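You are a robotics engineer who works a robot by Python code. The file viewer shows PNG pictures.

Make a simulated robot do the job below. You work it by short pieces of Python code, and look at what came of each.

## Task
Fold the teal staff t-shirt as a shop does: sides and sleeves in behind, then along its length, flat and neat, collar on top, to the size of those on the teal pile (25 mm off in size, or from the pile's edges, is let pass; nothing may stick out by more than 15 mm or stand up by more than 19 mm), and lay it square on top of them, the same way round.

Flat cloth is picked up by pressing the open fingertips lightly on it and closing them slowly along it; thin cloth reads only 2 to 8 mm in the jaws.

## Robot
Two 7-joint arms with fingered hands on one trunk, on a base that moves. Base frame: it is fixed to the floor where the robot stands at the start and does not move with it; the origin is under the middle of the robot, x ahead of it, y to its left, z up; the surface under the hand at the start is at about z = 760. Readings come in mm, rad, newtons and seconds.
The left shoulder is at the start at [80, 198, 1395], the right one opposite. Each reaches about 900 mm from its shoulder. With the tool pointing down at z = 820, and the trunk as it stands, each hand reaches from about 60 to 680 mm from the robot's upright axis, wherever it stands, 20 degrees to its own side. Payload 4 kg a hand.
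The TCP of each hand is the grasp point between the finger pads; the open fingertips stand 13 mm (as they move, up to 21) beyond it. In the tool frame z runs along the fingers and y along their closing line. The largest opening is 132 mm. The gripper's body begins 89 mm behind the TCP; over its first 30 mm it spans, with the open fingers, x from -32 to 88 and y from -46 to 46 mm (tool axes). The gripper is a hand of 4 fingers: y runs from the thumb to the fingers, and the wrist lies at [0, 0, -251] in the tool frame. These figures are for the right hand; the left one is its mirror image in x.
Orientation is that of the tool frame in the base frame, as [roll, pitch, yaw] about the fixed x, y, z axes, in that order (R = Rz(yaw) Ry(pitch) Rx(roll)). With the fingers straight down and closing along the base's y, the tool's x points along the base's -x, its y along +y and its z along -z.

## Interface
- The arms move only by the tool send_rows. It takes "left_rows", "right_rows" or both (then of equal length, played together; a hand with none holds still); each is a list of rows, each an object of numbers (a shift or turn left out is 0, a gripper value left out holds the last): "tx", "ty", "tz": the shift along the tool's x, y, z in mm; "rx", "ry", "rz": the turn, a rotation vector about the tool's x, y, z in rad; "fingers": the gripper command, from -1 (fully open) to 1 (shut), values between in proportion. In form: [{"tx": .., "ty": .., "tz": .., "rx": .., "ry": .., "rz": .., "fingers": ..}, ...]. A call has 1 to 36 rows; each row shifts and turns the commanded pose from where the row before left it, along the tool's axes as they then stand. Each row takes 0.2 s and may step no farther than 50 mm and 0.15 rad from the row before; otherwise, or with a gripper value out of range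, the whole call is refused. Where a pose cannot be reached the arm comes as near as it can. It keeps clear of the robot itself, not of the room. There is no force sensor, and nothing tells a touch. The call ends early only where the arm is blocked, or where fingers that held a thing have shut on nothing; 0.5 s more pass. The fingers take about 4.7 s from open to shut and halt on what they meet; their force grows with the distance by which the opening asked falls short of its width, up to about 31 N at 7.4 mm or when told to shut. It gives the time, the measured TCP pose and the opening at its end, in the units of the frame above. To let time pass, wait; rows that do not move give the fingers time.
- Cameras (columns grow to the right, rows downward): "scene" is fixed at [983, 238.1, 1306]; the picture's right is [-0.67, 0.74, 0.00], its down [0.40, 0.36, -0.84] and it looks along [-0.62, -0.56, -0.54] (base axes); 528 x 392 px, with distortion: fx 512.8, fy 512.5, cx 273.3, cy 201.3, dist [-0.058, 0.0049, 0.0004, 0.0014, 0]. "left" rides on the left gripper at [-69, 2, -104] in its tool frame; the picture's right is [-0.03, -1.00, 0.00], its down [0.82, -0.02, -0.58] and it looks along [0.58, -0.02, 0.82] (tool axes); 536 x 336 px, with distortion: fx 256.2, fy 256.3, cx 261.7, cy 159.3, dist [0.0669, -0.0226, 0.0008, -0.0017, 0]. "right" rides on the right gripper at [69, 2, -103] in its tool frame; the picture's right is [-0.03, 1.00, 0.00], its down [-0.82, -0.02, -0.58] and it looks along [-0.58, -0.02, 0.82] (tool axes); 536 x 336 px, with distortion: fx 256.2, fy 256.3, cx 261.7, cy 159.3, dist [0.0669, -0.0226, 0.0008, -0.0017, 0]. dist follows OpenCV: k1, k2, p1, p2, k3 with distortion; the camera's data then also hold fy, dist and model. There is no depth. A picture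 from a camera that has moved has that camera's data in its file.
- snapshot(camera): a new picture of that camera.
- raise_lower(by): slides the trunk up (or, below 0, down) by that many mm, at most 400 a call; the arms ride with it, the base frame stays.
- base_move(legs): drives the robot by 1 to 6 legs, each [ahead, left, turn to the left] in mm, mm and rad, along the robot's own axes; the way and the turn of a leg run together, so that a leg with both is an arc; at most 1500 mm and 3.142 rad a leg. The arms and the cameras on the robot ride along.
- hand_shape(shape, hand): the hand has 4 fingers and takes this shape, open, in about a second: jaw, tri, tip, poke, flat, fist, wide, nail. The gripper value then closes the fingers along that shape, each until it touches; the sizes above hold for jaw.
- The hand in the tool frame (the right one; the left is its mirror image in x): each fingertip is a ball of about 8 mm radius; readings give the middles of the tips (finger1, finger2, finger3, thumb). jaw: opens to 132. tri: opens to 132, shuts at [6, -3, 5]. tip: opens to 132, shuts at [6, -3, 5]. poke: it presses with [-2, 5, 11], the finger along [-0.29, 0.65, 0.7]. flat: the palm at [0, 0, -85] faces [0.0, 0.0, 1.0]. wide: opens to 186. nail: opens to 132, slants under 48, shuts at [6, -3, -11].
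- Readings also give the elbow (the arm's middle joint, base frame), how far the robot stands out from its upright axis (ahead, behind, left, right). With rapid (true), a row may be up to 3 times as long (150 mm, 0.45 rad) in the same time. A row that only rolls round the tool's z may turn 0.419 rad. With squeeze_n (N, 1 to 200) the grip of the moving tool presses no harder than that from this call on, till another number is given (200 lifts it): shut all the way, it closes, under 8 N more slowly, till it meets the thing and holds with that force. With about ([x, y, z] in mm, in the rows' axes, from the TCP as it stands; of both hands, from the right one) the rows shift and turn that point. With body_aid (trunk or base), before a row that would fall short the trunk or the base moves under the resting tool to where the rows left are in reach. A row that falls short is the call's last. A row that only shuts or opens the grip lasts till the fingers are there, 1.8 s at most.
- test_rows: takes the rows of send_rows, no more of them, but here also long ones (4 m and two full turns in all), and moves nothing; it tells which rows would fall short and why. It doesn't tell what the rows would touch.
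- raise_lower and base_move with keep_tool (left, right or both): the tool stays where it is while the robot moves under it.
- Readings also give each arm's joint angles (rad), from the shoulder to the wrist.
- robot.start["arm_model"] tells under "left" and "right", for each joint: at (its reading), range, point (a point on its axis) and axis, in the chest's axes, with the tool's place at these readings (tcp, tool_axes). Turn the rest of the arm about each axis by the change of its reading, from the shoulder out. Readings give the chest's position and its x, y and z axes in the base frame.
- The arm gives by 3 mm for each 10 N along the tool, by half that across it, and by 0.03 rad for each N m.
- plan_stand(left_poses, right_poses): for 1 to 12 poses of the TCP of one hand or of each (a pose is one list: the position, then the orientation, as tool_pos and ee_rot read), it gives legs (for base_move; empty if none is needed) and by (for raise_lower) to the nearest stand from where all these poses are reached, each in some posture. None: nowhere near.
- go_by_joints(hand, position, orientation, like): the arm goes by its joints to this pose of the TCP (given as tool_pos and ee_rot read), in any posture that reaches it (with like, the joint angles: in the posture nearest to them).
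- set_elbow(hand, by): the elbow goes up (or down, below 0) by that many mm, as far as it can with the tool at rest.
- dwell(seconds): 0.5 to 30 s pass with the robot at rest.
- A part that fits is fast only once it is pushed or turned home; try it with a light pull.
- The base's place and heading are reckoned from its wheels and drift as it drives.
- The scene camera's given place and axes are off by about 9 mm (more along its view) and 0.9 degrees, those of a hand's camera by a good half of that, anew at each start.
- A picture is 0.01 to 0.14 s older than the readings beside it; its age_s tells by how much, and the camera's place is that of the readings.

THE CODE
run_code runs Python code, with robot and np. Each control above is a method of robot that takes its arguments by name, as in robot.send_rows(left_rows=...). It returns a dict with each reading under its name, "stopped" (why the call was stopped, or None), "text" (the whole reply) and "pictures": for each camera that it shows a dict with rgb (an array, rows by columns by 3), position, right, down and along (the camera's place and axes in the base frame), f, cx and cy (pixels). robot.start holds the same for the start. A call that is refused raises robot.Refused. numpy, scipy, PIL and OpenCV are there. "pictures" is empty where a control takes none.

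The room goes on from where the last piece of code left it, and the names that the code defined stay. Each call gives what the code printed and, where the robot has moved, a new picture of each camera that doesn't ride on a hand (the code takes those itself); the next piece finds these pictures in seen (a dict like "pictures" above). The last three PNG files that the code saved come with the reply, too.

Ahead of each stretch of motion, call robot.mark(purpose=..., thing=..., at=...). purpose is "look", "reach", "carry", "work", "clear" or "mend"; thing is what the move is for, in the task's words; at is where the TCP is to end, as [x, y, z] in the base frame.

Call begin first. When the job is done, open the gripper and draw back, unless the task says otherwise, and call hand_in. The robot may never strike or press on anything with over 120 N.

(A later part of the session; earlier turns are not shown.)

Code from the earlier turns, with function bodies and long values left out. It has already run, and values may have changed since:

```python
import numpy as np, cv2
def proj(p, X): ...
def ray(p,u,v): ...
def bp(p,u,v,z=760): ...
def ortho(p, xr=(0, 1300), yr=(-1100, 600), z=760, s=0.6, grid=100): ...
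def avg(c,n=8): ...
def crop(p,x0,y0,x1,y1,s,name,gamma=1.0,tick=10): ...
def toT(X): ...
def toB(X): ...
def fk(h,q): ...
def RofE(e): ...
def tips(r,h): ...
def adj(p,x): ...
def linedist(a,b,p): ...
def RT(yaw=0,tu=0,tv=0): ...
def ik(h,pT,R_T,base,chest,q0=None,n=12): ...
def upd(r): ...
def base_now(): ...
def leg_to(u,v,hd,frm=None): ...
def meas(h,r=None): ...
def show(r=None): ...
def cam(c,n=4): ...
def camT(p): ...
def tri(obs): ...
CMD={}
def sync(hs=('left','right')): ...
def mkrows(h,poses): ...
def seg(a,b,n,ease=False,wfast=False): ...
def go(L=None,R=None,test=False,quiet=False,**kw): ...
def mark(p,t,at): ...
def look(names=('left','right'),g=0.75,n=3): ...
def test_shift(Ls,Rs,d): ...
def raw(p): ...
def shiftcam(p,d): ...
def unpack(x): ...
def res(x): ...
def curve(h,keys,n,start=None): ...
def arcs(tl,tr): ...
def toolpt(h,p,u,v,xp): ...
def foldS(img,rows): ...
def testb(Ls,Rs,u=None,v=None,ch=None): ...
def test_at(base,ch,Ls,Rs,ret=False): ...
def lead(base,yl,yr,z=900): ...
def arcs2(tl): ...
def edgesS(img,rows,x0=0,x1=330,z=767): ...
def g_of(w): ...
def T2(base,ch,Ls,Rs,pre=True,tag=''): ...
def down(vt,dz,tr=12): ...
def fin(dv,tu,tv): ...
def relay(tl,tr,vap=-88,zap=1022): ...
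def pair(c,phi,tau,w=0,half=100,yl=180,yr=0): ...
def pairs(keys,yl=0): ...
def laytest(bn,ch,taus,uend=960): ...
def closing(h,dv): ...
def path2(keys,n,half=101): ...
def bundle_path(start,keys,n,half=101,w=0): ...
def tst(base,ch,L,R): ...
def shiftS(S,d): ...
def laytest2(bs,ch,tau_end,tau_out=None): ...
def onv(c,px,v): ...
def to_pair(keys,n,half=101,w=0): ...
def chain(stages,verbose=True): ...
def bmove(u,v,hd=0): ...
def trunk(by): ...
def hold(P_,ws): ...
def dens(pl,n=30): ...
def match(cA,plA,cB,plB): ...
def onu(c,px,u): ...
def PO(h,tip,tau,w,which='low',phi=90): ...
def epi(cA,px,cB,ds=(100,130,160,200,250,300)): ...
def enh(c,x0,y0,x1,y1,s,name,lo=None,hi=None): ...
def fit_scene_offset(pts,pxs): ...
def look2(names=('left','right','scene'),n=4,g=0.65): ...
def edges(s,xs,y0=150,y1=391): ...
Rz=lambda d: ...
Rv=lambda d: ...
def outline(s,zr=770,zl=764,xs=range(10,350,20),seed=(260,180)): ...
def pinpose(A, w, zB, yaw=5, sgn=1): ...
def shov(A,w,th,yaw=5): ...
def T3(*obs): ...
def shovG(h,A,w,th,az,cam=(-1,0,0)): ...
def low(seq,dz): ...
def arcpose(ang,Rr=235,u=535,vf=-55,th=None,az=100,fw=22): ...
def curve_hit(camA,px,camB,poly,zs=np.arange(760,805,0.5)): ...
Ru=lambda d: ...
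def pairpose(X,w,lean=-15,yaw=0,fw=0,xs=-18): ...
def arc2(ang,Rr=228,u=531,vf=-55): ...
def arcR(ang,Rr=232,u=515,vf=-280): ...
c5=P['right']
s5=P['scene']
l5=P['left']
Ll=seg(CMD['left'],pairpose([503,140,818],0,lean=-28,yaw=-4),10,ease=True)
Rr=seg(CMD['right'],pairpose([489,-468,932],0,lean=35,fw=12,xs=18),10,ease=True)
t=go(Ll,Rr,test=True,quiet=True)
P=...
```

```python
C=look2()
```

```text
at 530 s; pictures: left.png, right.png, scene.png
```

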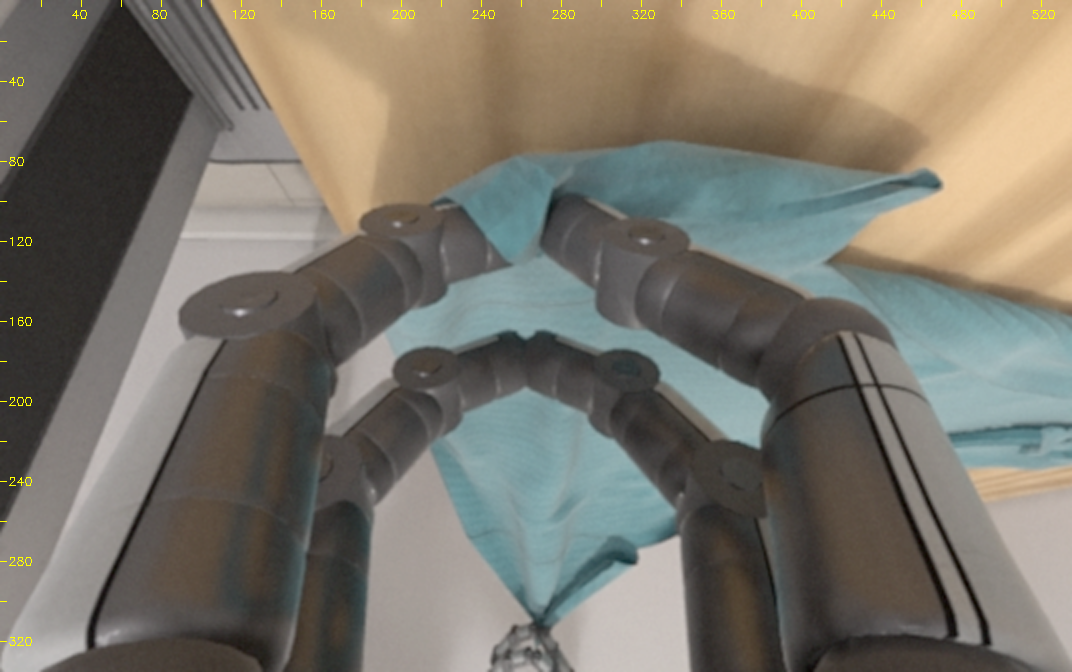

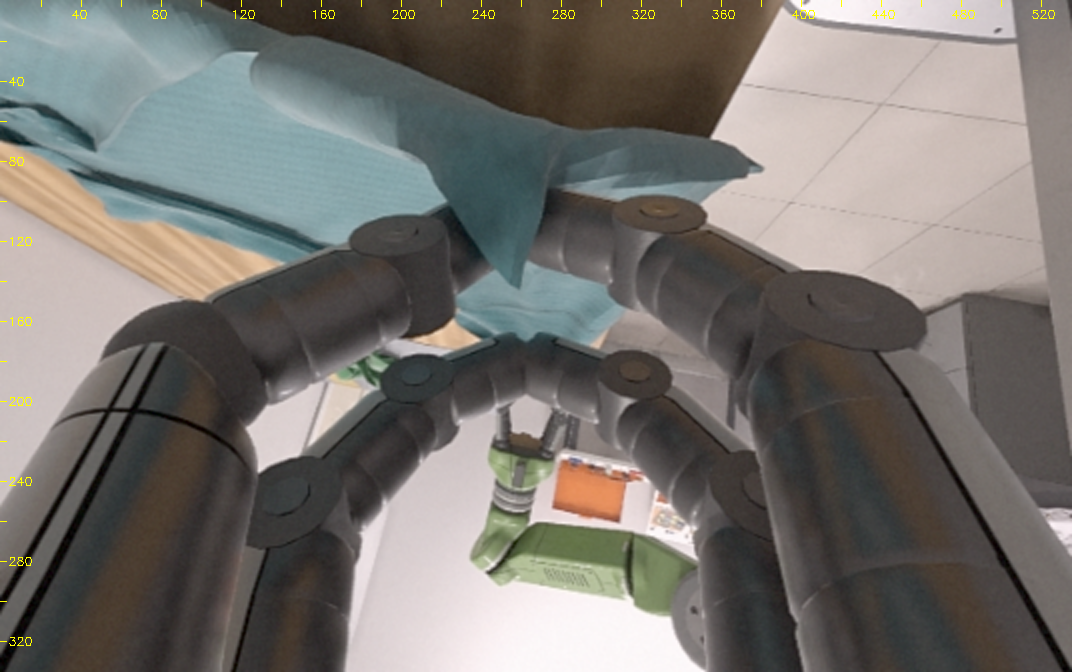

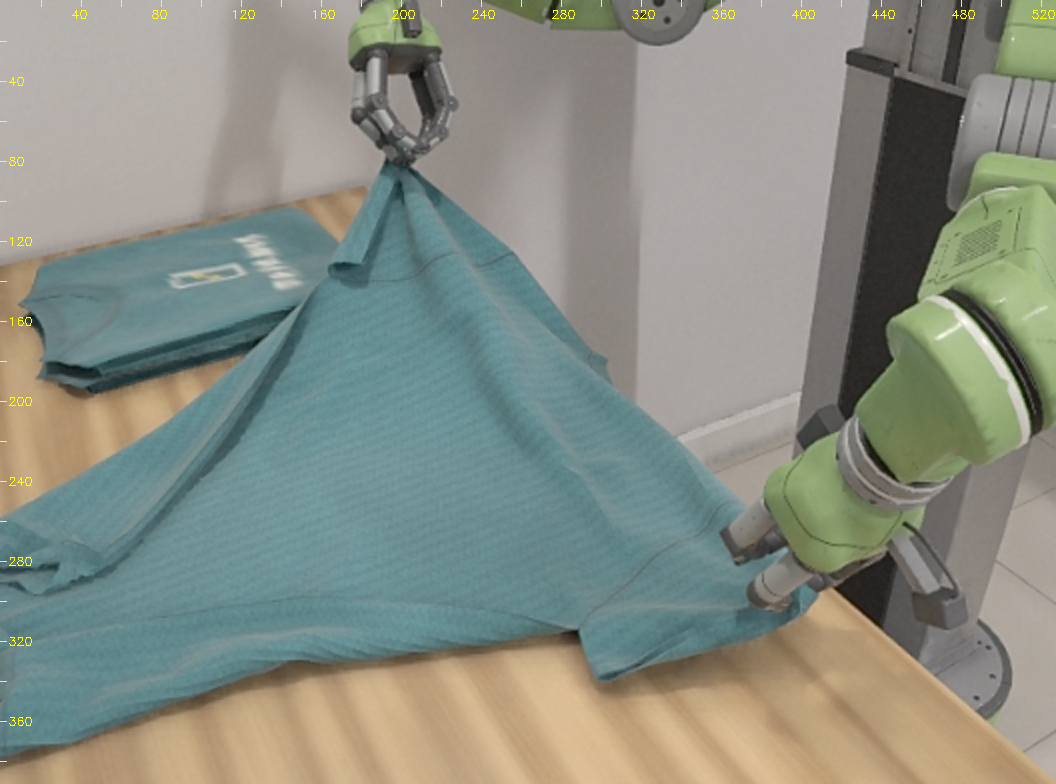

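```python
S=C['scene']; L_=C['left']; R_=C['right']
print('left armpit scene',bp(S,290,314,763), 'left cam', bp(L_,415,130,763), tri([(S,(290,314)),(L_,(415,130))]))
print('left cuff corner', tri([(S,(302,339)),(L_,(469,91))]))
print('right armpit', tri([(S,(164,139)),(R_,(127,27))]), tri([(S,(164,139)),(L_,(304,290))]))
for p in [(0,378),(60,355),(140,331),(220,322)]: print(p,bp(S,*p,763))
for p in [(0,259),(60,226),(100,200)]: print(p,bp(S,*p,763))
enh(S,0,150,330,392,3,'a.png'); enh(R_,0,0,260,170,4,'b.png'); enh(L_,200,100,536,336,3,'c.png')
```

```text
left armpit scene [597.2  41.9 763. ] left cam [628.2  37.7 763. ] (array([610.1,  63.1, 783.3]), [3.5, 3.5])
left cuff corner (array([619.2, 108.1, 784.8]), [1.8, 1.8])
right armpit (array([ 611. , -413.1,  850.1]), [1.1, 1.1]) (array([ 589.4, -418.3,  866.3]), [27.7, 27.7])
(0, 378) [976.3 -44.8 763. ]
(60, 355) [900.5 -45.4 763. ]
(140, 331) [793.9 -33.9 763. ]
(220, 322) [690.3   5.8 763. ]
(0, 259) [ 950.4 -303.5  763. ]
(60, 226) [ 843.6 -349.7  763. ]
(100, 200) [ 758.6 -399.5  763. ]
at 530 s; pictures: a.png, b.png, c.png
```

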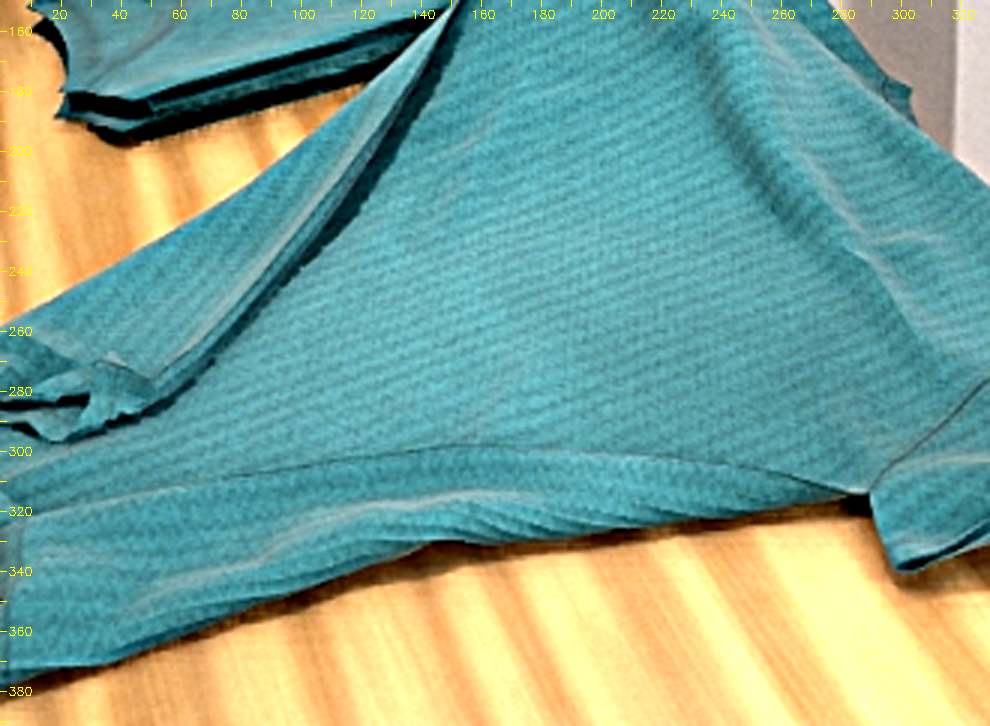

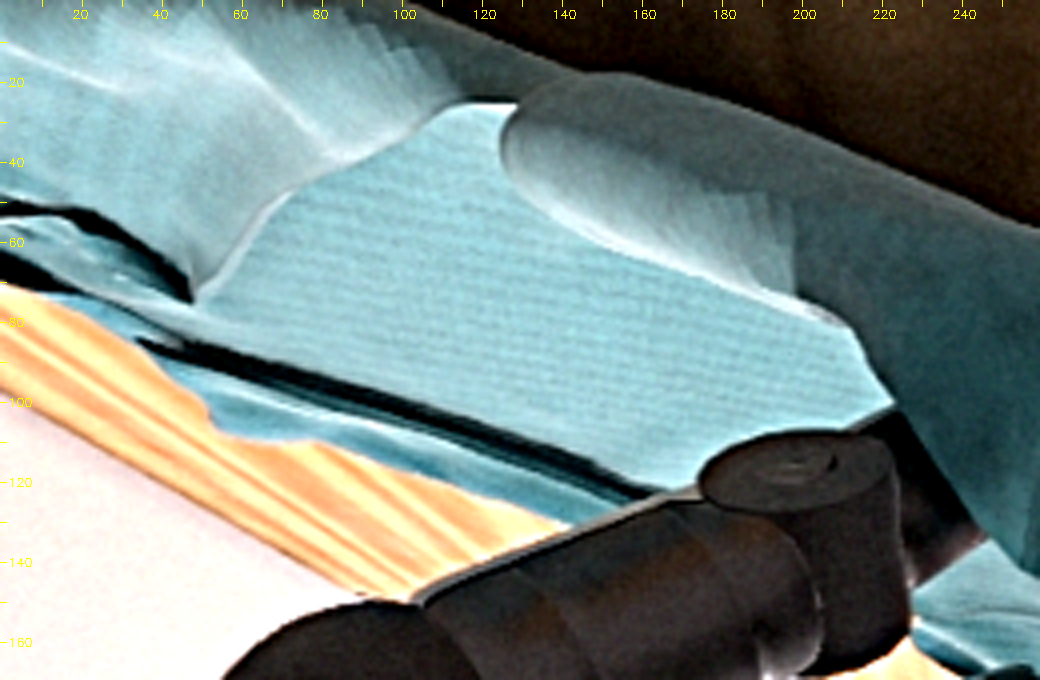

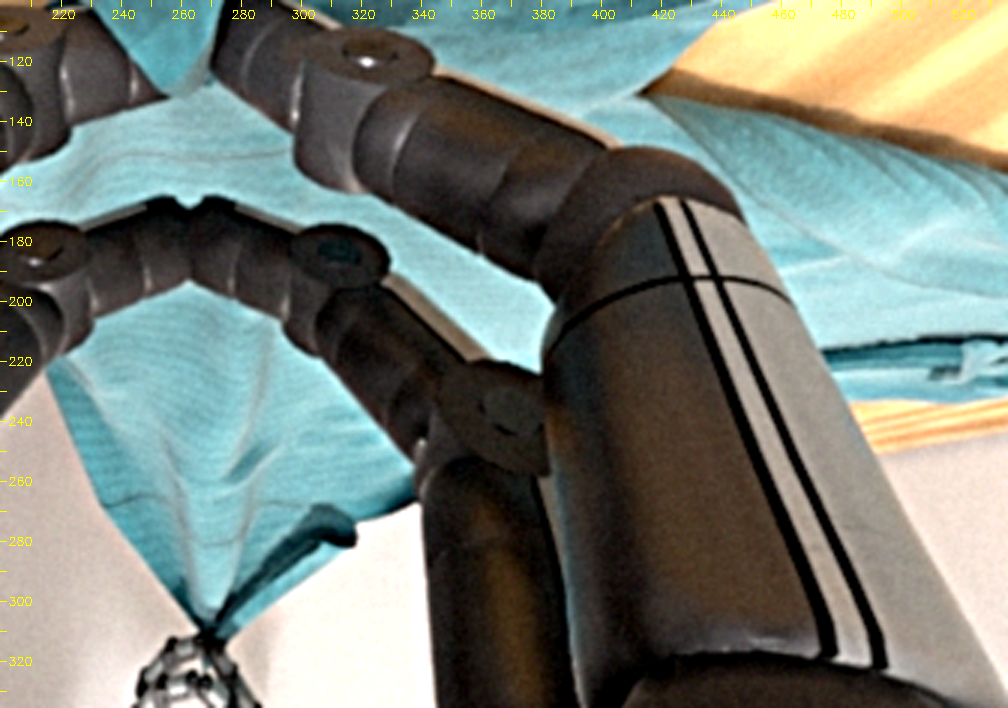

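```python
enh(S,150,60,420,345,4,'a.png'); enh(L_,190,190,350,330,7,'b.png'); enh(R_,200,50,400,190,6,'c.png')
print('R shoulder',tri([(S,(255,126)),(L_,(233,267))]))
print('R neck?',tri([(S,(302,180)),(L_,(214,222))]))
print('R cuff low',tri([(S,(164,135)),(L_,(317,281))]))
```

```text
R shoulder (array([ 410.6, -404.3,  837.2]), [3.8, 3.8])
R neck? (array([ 390.7, -250.4,  773.7]), [0.8, 0.8])
R cuff low (array([ 603.5, -422. ,  860.1]), [7.1, 7.1])
at 530 s; pictures: a.png, b.png, c.png
```

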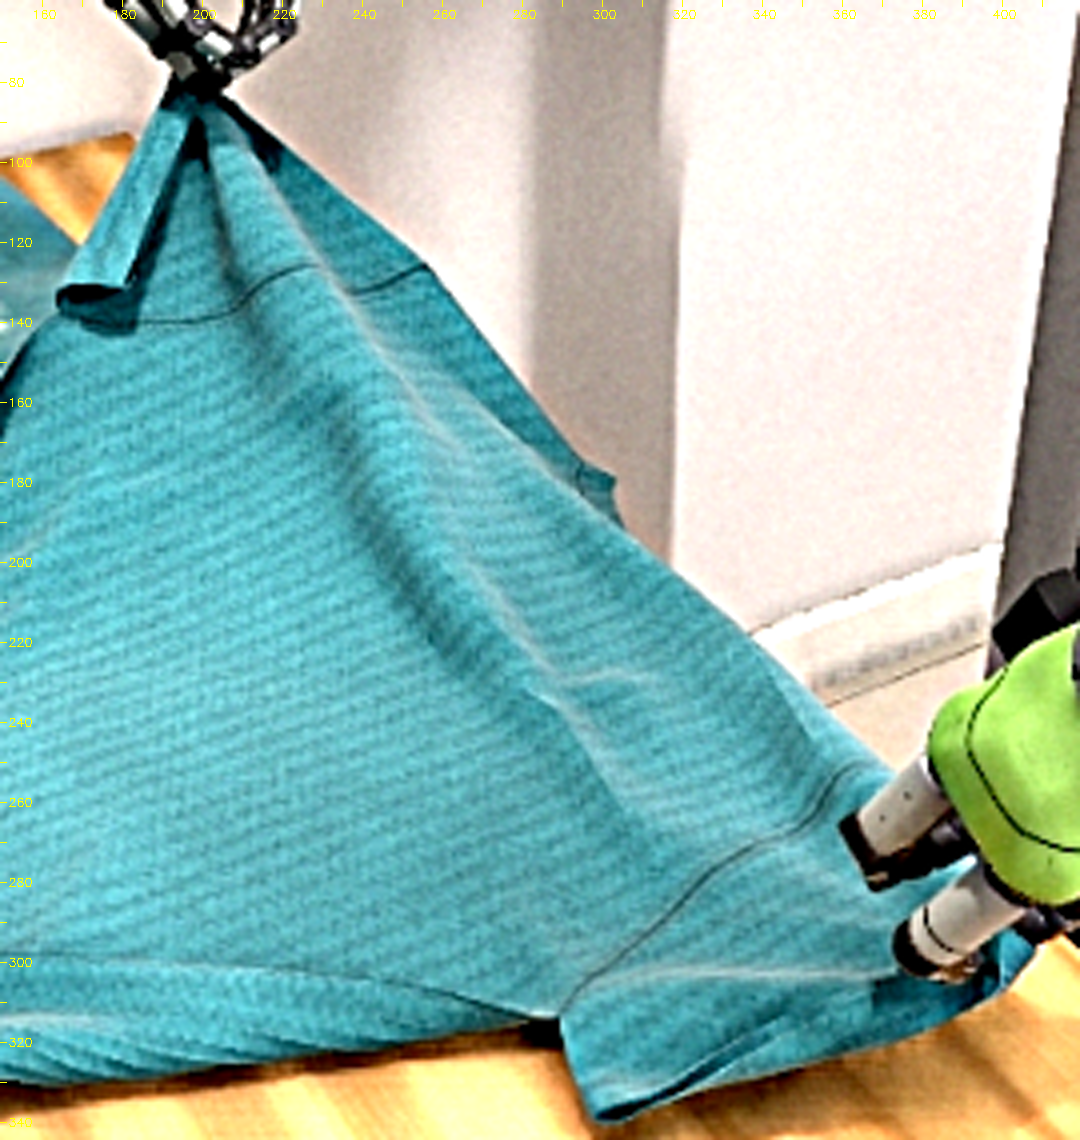

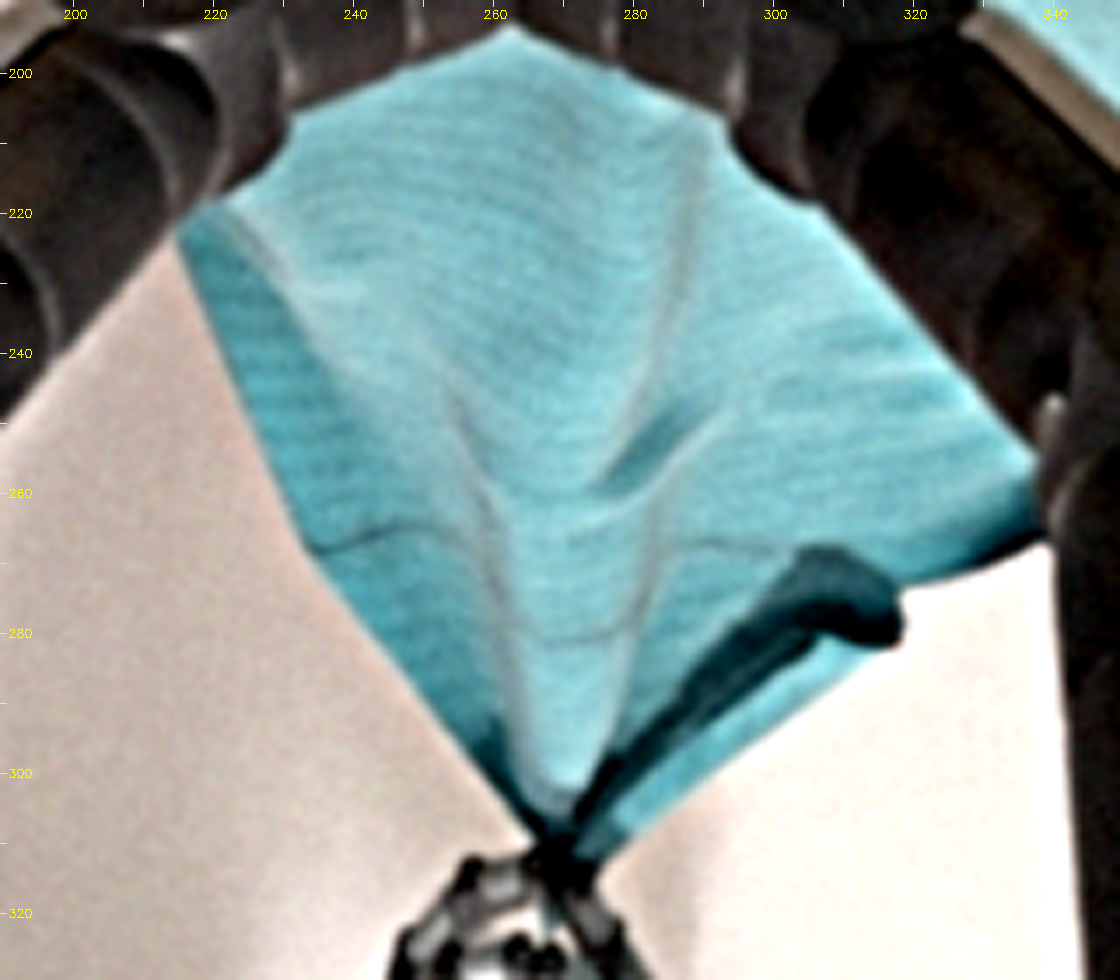

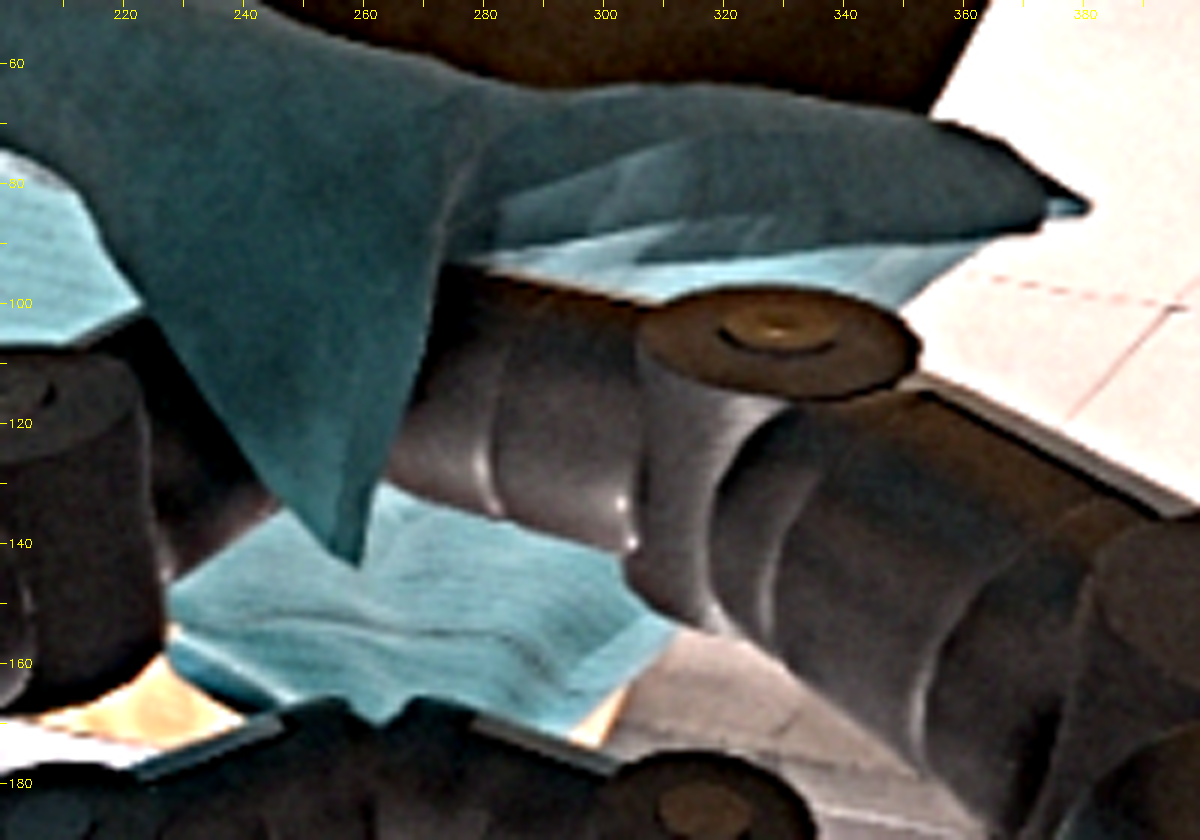

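```python
def aR(ang,Rr,u=492,vf=-328):
    a=np.radians(ang)
    return pairpose([u,vf+Rr*np.cos(a),766+Rr*np.sin(a)],0,lean=np.interp(ang,[0,90,130],[15,20,35]),yaw=0,fw=np.interp(ang,[0,20,60,110,130],[0,4,16,16,12]),xs=18)
angs=np.linspace(126,8,26)
Rr=[aR(a,np.interp(a,[8,40,90,130],[208,212,216,217])) for a in angs]
ok='every row' in go(None,Rr,test=True)['text']
if ok:
    mark('work','right side and sleeve of the teal t-shirt',Rr[-1][0])
    go(None,Rr)
    C=look2()
```

```text
every row is in reach
right fingertips at the last pose, as now bent (base frame): [[429.0, -262.0, 798.0], [439.0, -229.0, 807.0], [447.0, -232.0, 808.0], [441.0, -266.0, 797.0]]
t 535.6 stopped None base [  75.5 -187.1   -0.1] chest 1306.3
  left [502.4 126.7 830.6] z [ -3. -46. -88.] y [-100.    7.    0.] w 10.9 tips [[-17.4, 6.2, 2.4], [18.3, 3.5, 1.2], [17.9, -4.8, 1.3], [-18.5, -9.2, 3.0]] q [0.586, -0.183, 1.019, 0.848, 2.508, 2.574, -1.595]
  right [ 492.1 -105.8  803.5] z [  3.  26. -96.] y [-100.    0.   -3.] w 10.5 tips [[18.3, 4.6, 0.5], [-17.8, 4.7, 1.4], [-17.9, -3.8, 0.8], [18.4, -7.9, 1.8]] q [-0.578, -0.115, 0.586, 1.349, 2.677, 2.021, -0.063]
   err left [ 0.4  0.3 -0.3] [ 0.2  0.1 -0.1]
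   err right [ 0.4  0.2 -1.1] [-0.1  0.1 -0.2]
at 536 s; pictures: scene, left.png, right.png, scene.png
```

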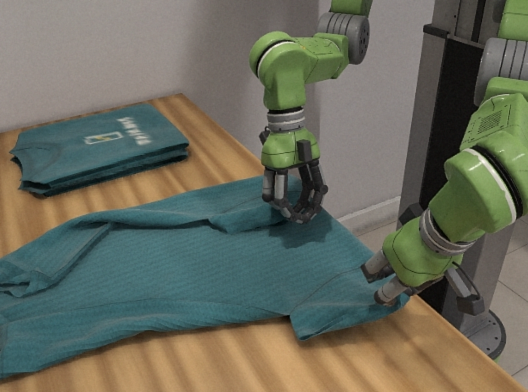

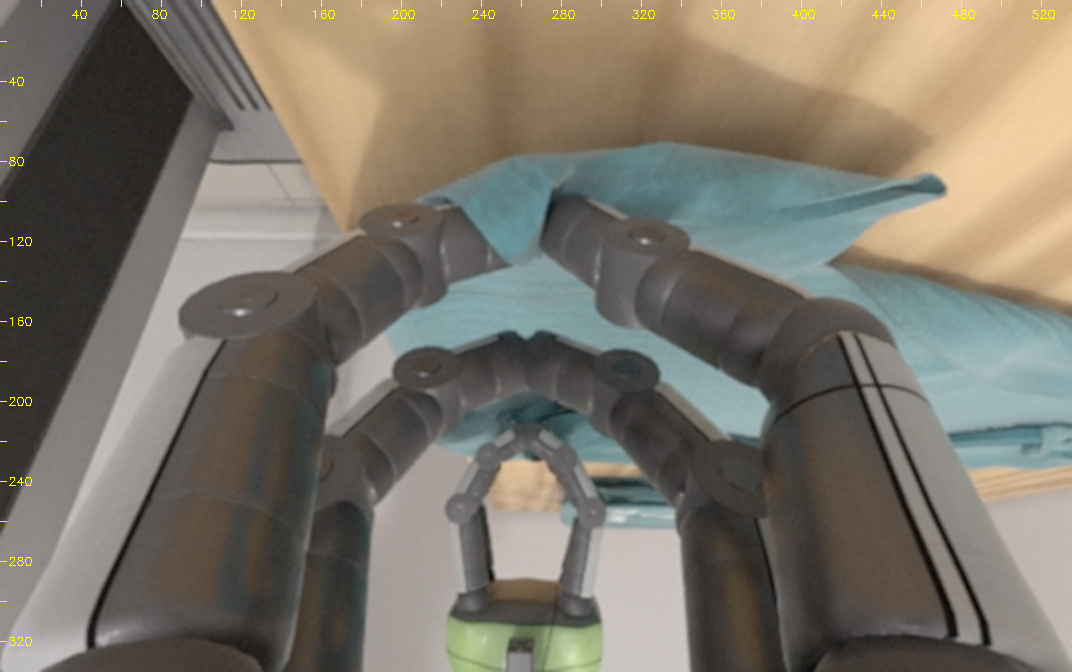

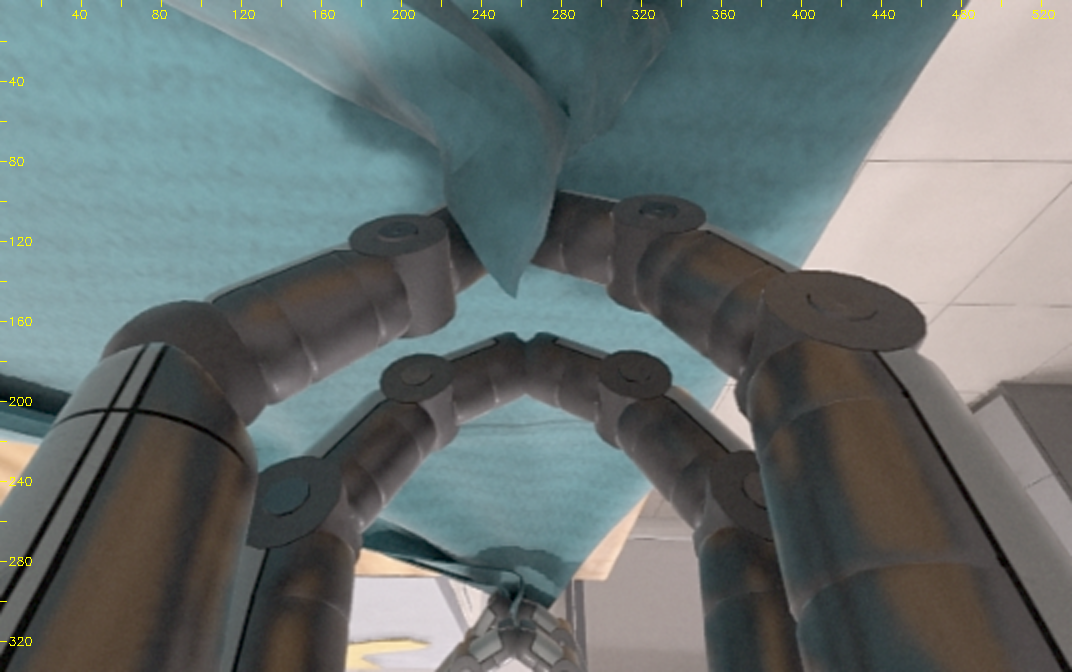

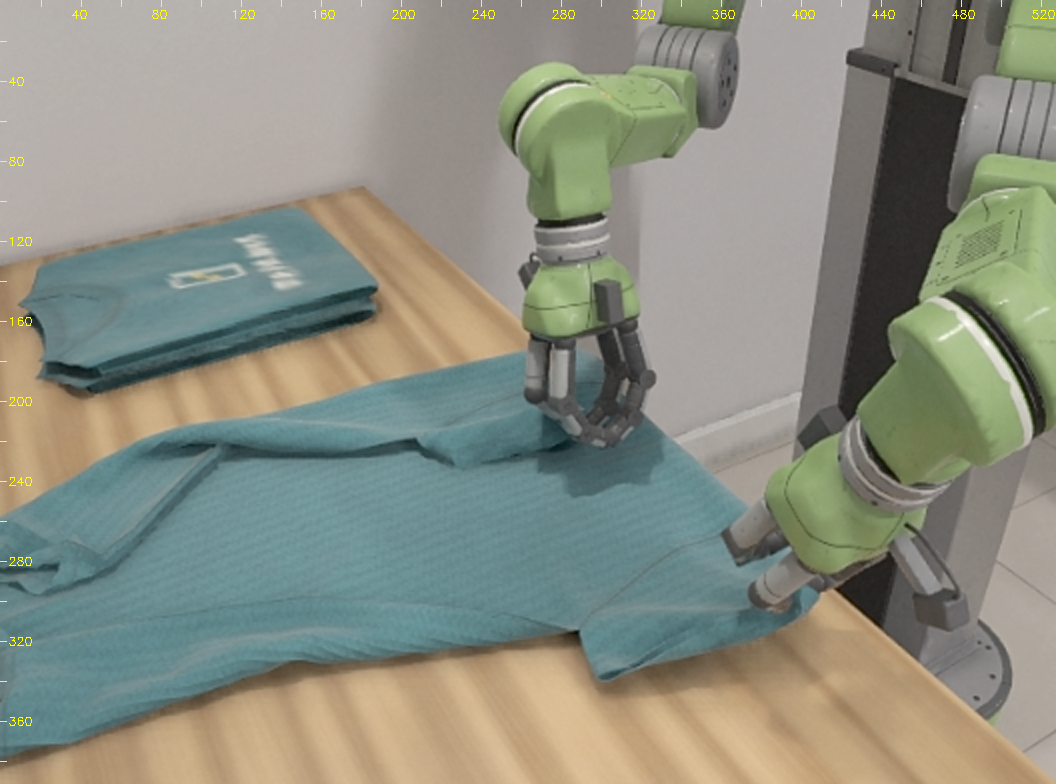

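```python
S=C['scene']; L_=C['left']; R_=C['right']
for p in [(0,258),(40,237),(70,218),(90,212),(140,203),(200,187),(255,175),(300,176)]: print(p,bp(S,*p,768), bp(S,*p,778))
print('seam'); 
for p in [(50,278),(110,223),(160,222),(208,219),(227,233),(270,226)]: print(p,bp(S,*p,772))
enh(S,0,150,330,310,3,'a.png')
print('edge in right cam',[bp(R_,*p,762) for p in [(483,0),(432,80),(400,135),(362,193)]])
print('L seam',[bp(R_,*p,766) for p in [(225,212),(262,213),(300,212)]])
```

```text
(0, 258) [ 949.4 -298.9  768. ] [ 948.  -284.1  778. ]
(40, 237) [ 881.  -325.7  768. ] [ 880.9 -310.4  778. ]
(70, 218) [ 822.9 -358.4  768. ] [ 823.9 -342.5  778. ]
(90, 212) [ 786.2 -359.4  768. ] [ 787.8 -343.4  778. ]
(140, 203) [ 695.8 -341.6  768. ] [ 699.2 -325.9  778. ]
(200, 187) [ 574.7 -337.2  768. ] [ 580.3 -321.7  778. ]
(255, 175) [ 458.7 -323.5  768. ] [ 466.6 -308.2  778. ]
(300, 176) [ 381.5 -273.3  768. ] [ 390.8 -258.9  778. ]
seam
(50, 278) [ 884.4 -200.2  772. ]
(110, 223) [ 763.7 -299.3  772. ]
(160, 222) [ 685.1 -257.   772. ]
(208, 219) [ 607.5 -222.4  772. ]
(227, 233) [ 596.1 -167.4  772. ]
(270, 226) [ 522.5 -148.   772. ]
edge in right cam [array([ 402.7, -148.4,  762. ]), array([ 404.8, -111.7,  762. ]), array([405.1, -71.3, 762. ]), array([409.7,  -0.7, 762. ])]
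L seam [array([531.9,  28.8, 766. ]), array([496.4,  30.4, 766. ]), array([460.3,  27.7, 766. ])]
at 536 s; pictures: a.png
```

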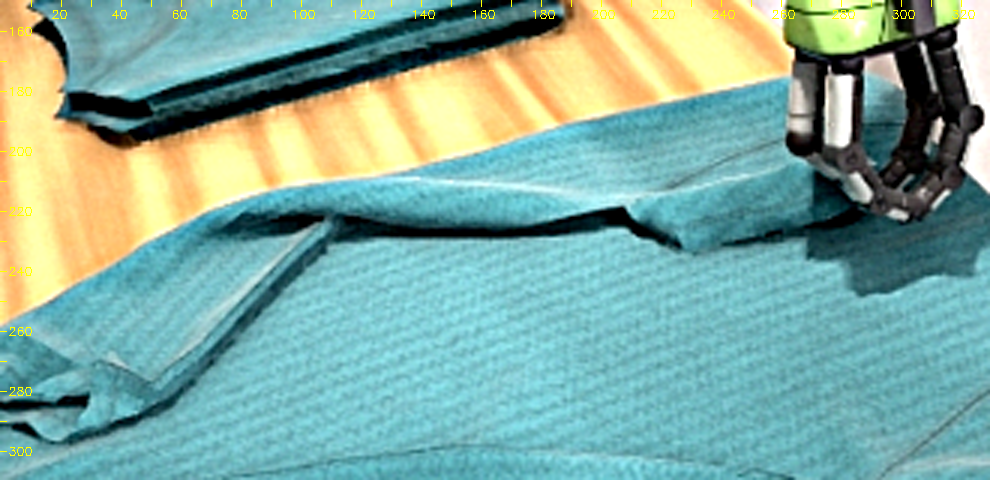

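```python
enh(R_,150,170,360,330,6,'b.png'); enh(S,250,160,420,345,6,'a.png')
```

```text
at 536 s; pictures: b.png, a.png
```

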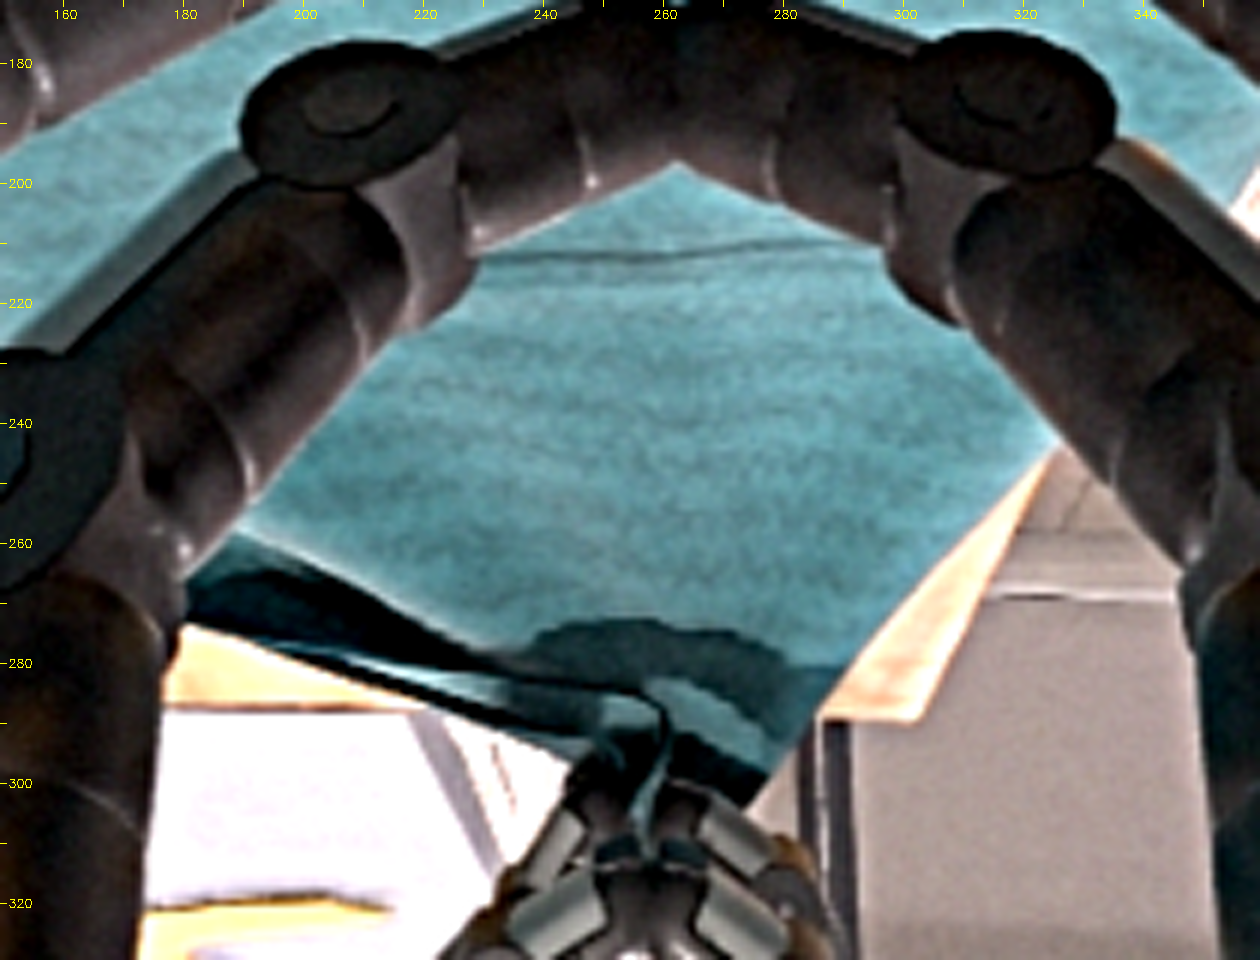

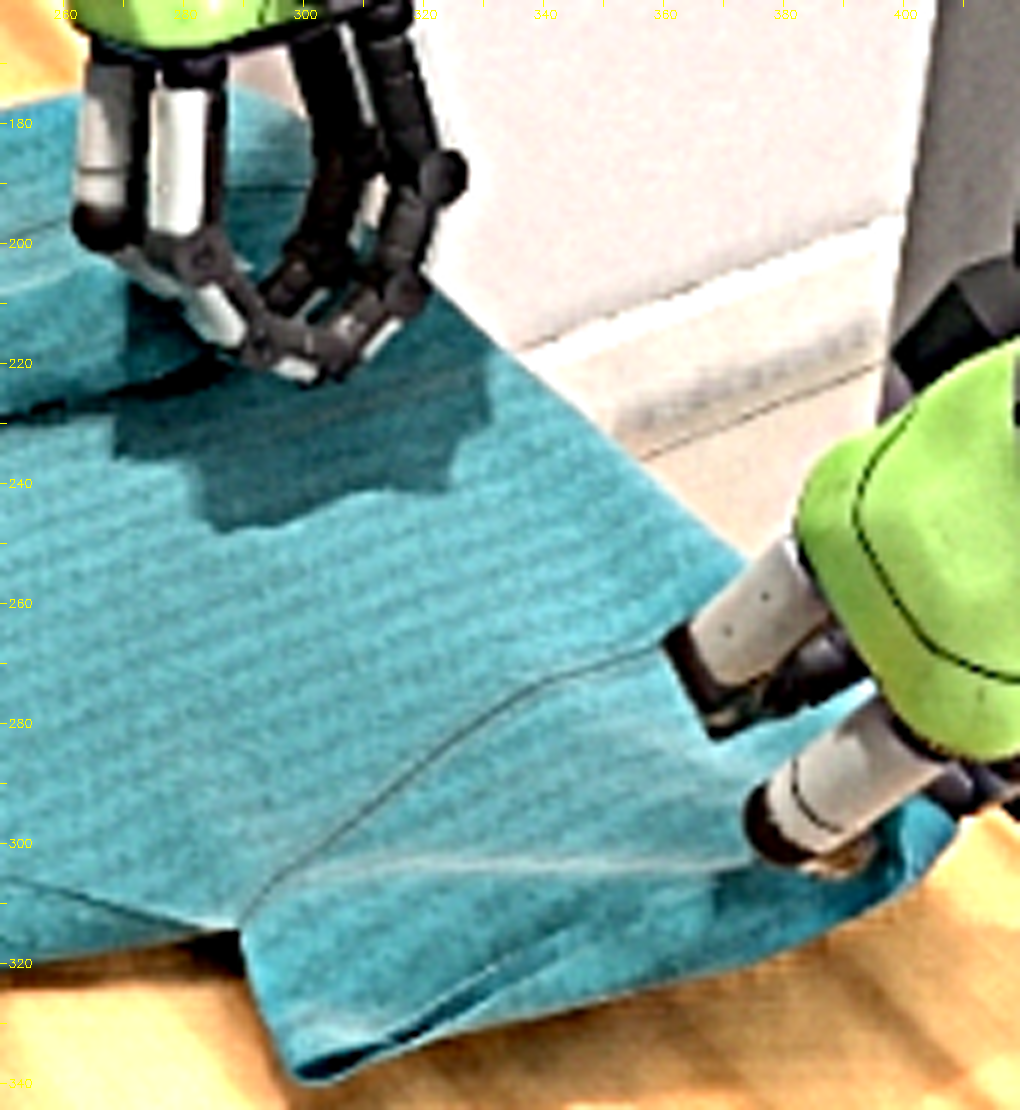

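```python
P0=pairpose([492,-123,783],0,lean=15,fw=0,xs=18)
P1=pairpose([492,-123,784],26,lean=15,fw=0,xs=18)
rows=seg(CMD['right'],P0,3)+seg(P0,P1,4)+[P1]*2
mark('work','right sleeve of the teal t-shirt',P0[0])
go(None,rows,quiet=True)
P2=pairpose([492,-126,830],34,lean=15,fw=0,xs=18)
P3=pairpose([520,-370,930],110,lean=0,fw=12,xs=18)
rows=curve('right',[(0.25,*P2),(1,*P3)],14)
if 'every row' in go(None,rows,test=True)['text']:
    mark('clear','right sleeve of the teal t-shirt',P3[0])
    go(None,rows); C=look2()
```

```text
every row is in reach
right fingertips at the last pose, as now bent (base frame): [[367.0, -502.0, 924.0], [378.0, -467.0, 924.0], [417.0, -480.0, 933.0], [406.0, -514.0, 933.0]]
t 541.6 stopped None base [  75.5 -187.1   -0.1] chest 1306.3
  left [502.4 126.4 830.8] z [ -3. -46. -89.] y [-100.    7.    0.] w 10.9 tips [[-17.4, 6.2, 2.4], [18.3, 3.5, 1.2], [17.9, -4.8, 1.3], [-18.5, -9.2, 3.0]] q [0.586, -0.182, 1.019, 0.846, 2.508, 2.574, -1.595]
  right [ 519.1 -352.6  933.6] z [ 21.   0. -98.] y [-98.   0. -21.] w 107.8 tips [[18.5, 63.2, 4.8], [-18.4, 63.2, 6.0], [-17.7, -62.9, 5.0], [17.9, -62.6, 5.4]] q [-0.108, -0.56, 1.166, 1.534, 2.138, 2.498, -0.881]
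   err left [ 0.4 -0.1 -0.1] [ 0.3  0.1 -0. ]
   err right [ 0.2 -0.6 -1.3] [ 0.2 -0.  -0.1]
at 542 s; pictures: scene, left.png, right.png, scene.png
```

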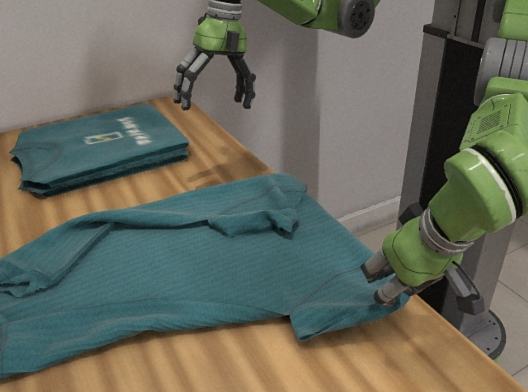

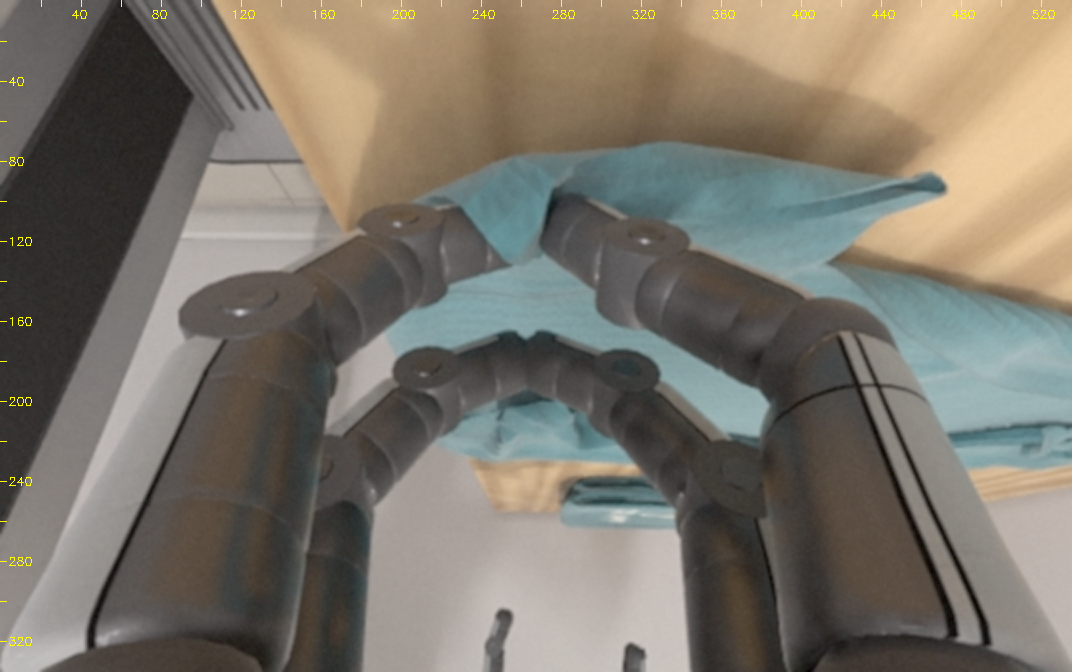

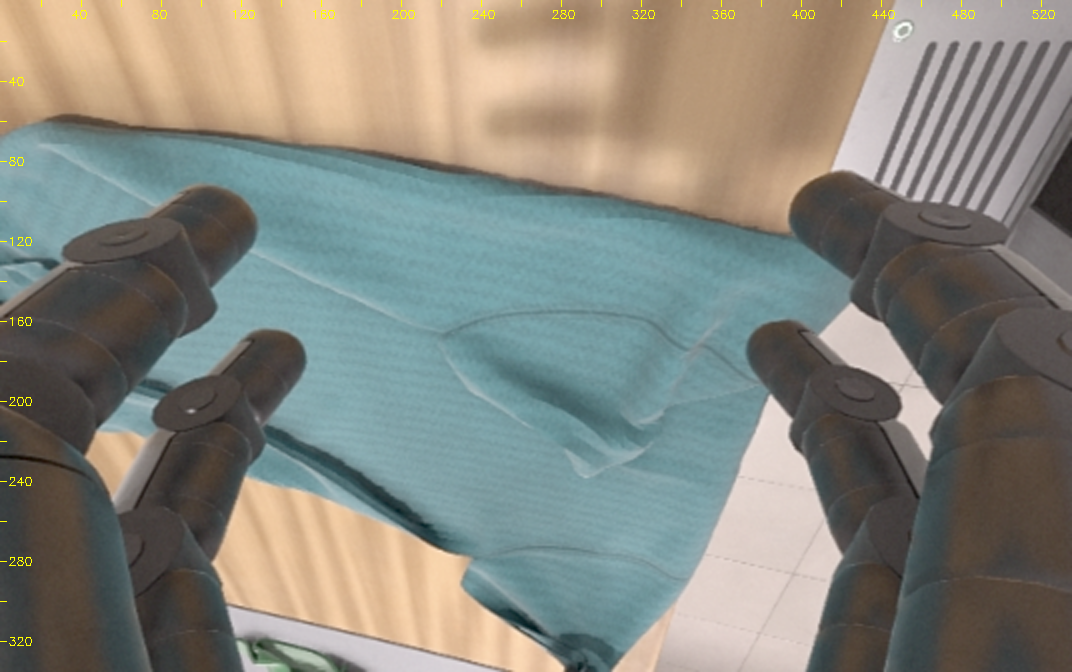

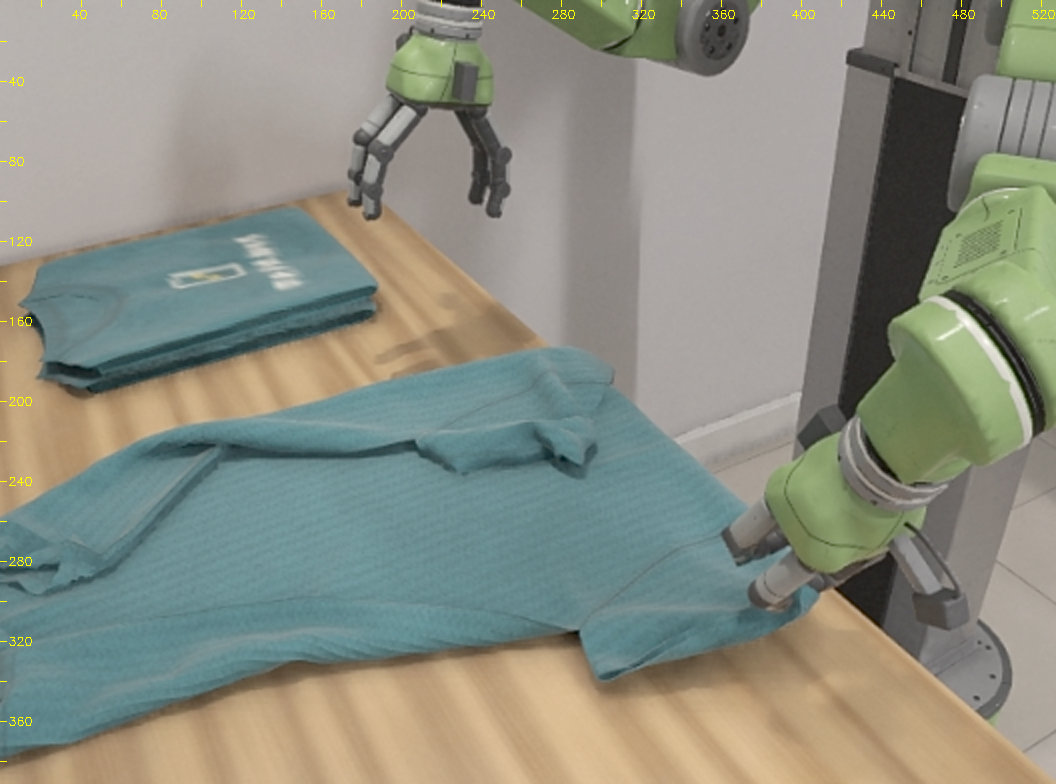

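```python
S=C['scene']; L_=C['left']; R_=C['right']
print('fold',[bp(R_,*p,768) for p in [(35,60),(100,67),(180,78),(260,92),(320,102),(390,116)]])
print('R armpit',tri([(S,(208,220)),(R_,(220,167))]))
print('R armhole',[bp(R_,*p,771) for p in [(250,157),(290,155),(320,159),(350,175),(378,191)]])
print('L armpit',tri([(S,(290,314)),(R_,(236,278))]))
print('L armhole',[bp(R_,*p,767) for p in [(250,275),(280,273),(310,278),(341,288)]])
print('corner',tri([(S,(291,236)),(R_,(292,238))]))
enh(R_,190,100,400,260,5,'b.png'); enh(S,190,160,330,260,8,'a.png'); enh(L_,200,185,340,245,8,'c.png')
```

```text
fold [array([ 830.1, -334.2,  768. ]), array([ 745.6, -330.5,  768. ]), array([ 648.9, -323.6,  768. ]), array([ 557.9, -313.2,  768. ]), array([ 493.5, -305.8,  768. ]), array([ 423.1, -294.8,  768. ])]
R armpit (array([ 612.4, -211.2,  778.4]), [0.5, 0.5])
R armhole [array([ 573. , -227.3,  771. ]), array([ 521.9, -236.7,  771. ]), array([ 485.9, -235.2,  771. ]), array([ 448.5, -216.1,  771. ]), array([ 412.8, -196.3,  771. ])]
L armpit (array([609.6,  54.9, 779.5]), [3.8, 3.8])
L armhole [array([588.8,  55.3, 767. ]), array([530.9,  29.4, 767. ]), array([477.1,  26.7, 767. ]), array([422.6,  38.4, 767. ])]
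corner (array([512.5, -93.9, 781.8]), [0.3, 0.3])
at 542 s; pictures: b.png, a.png, c.png
```

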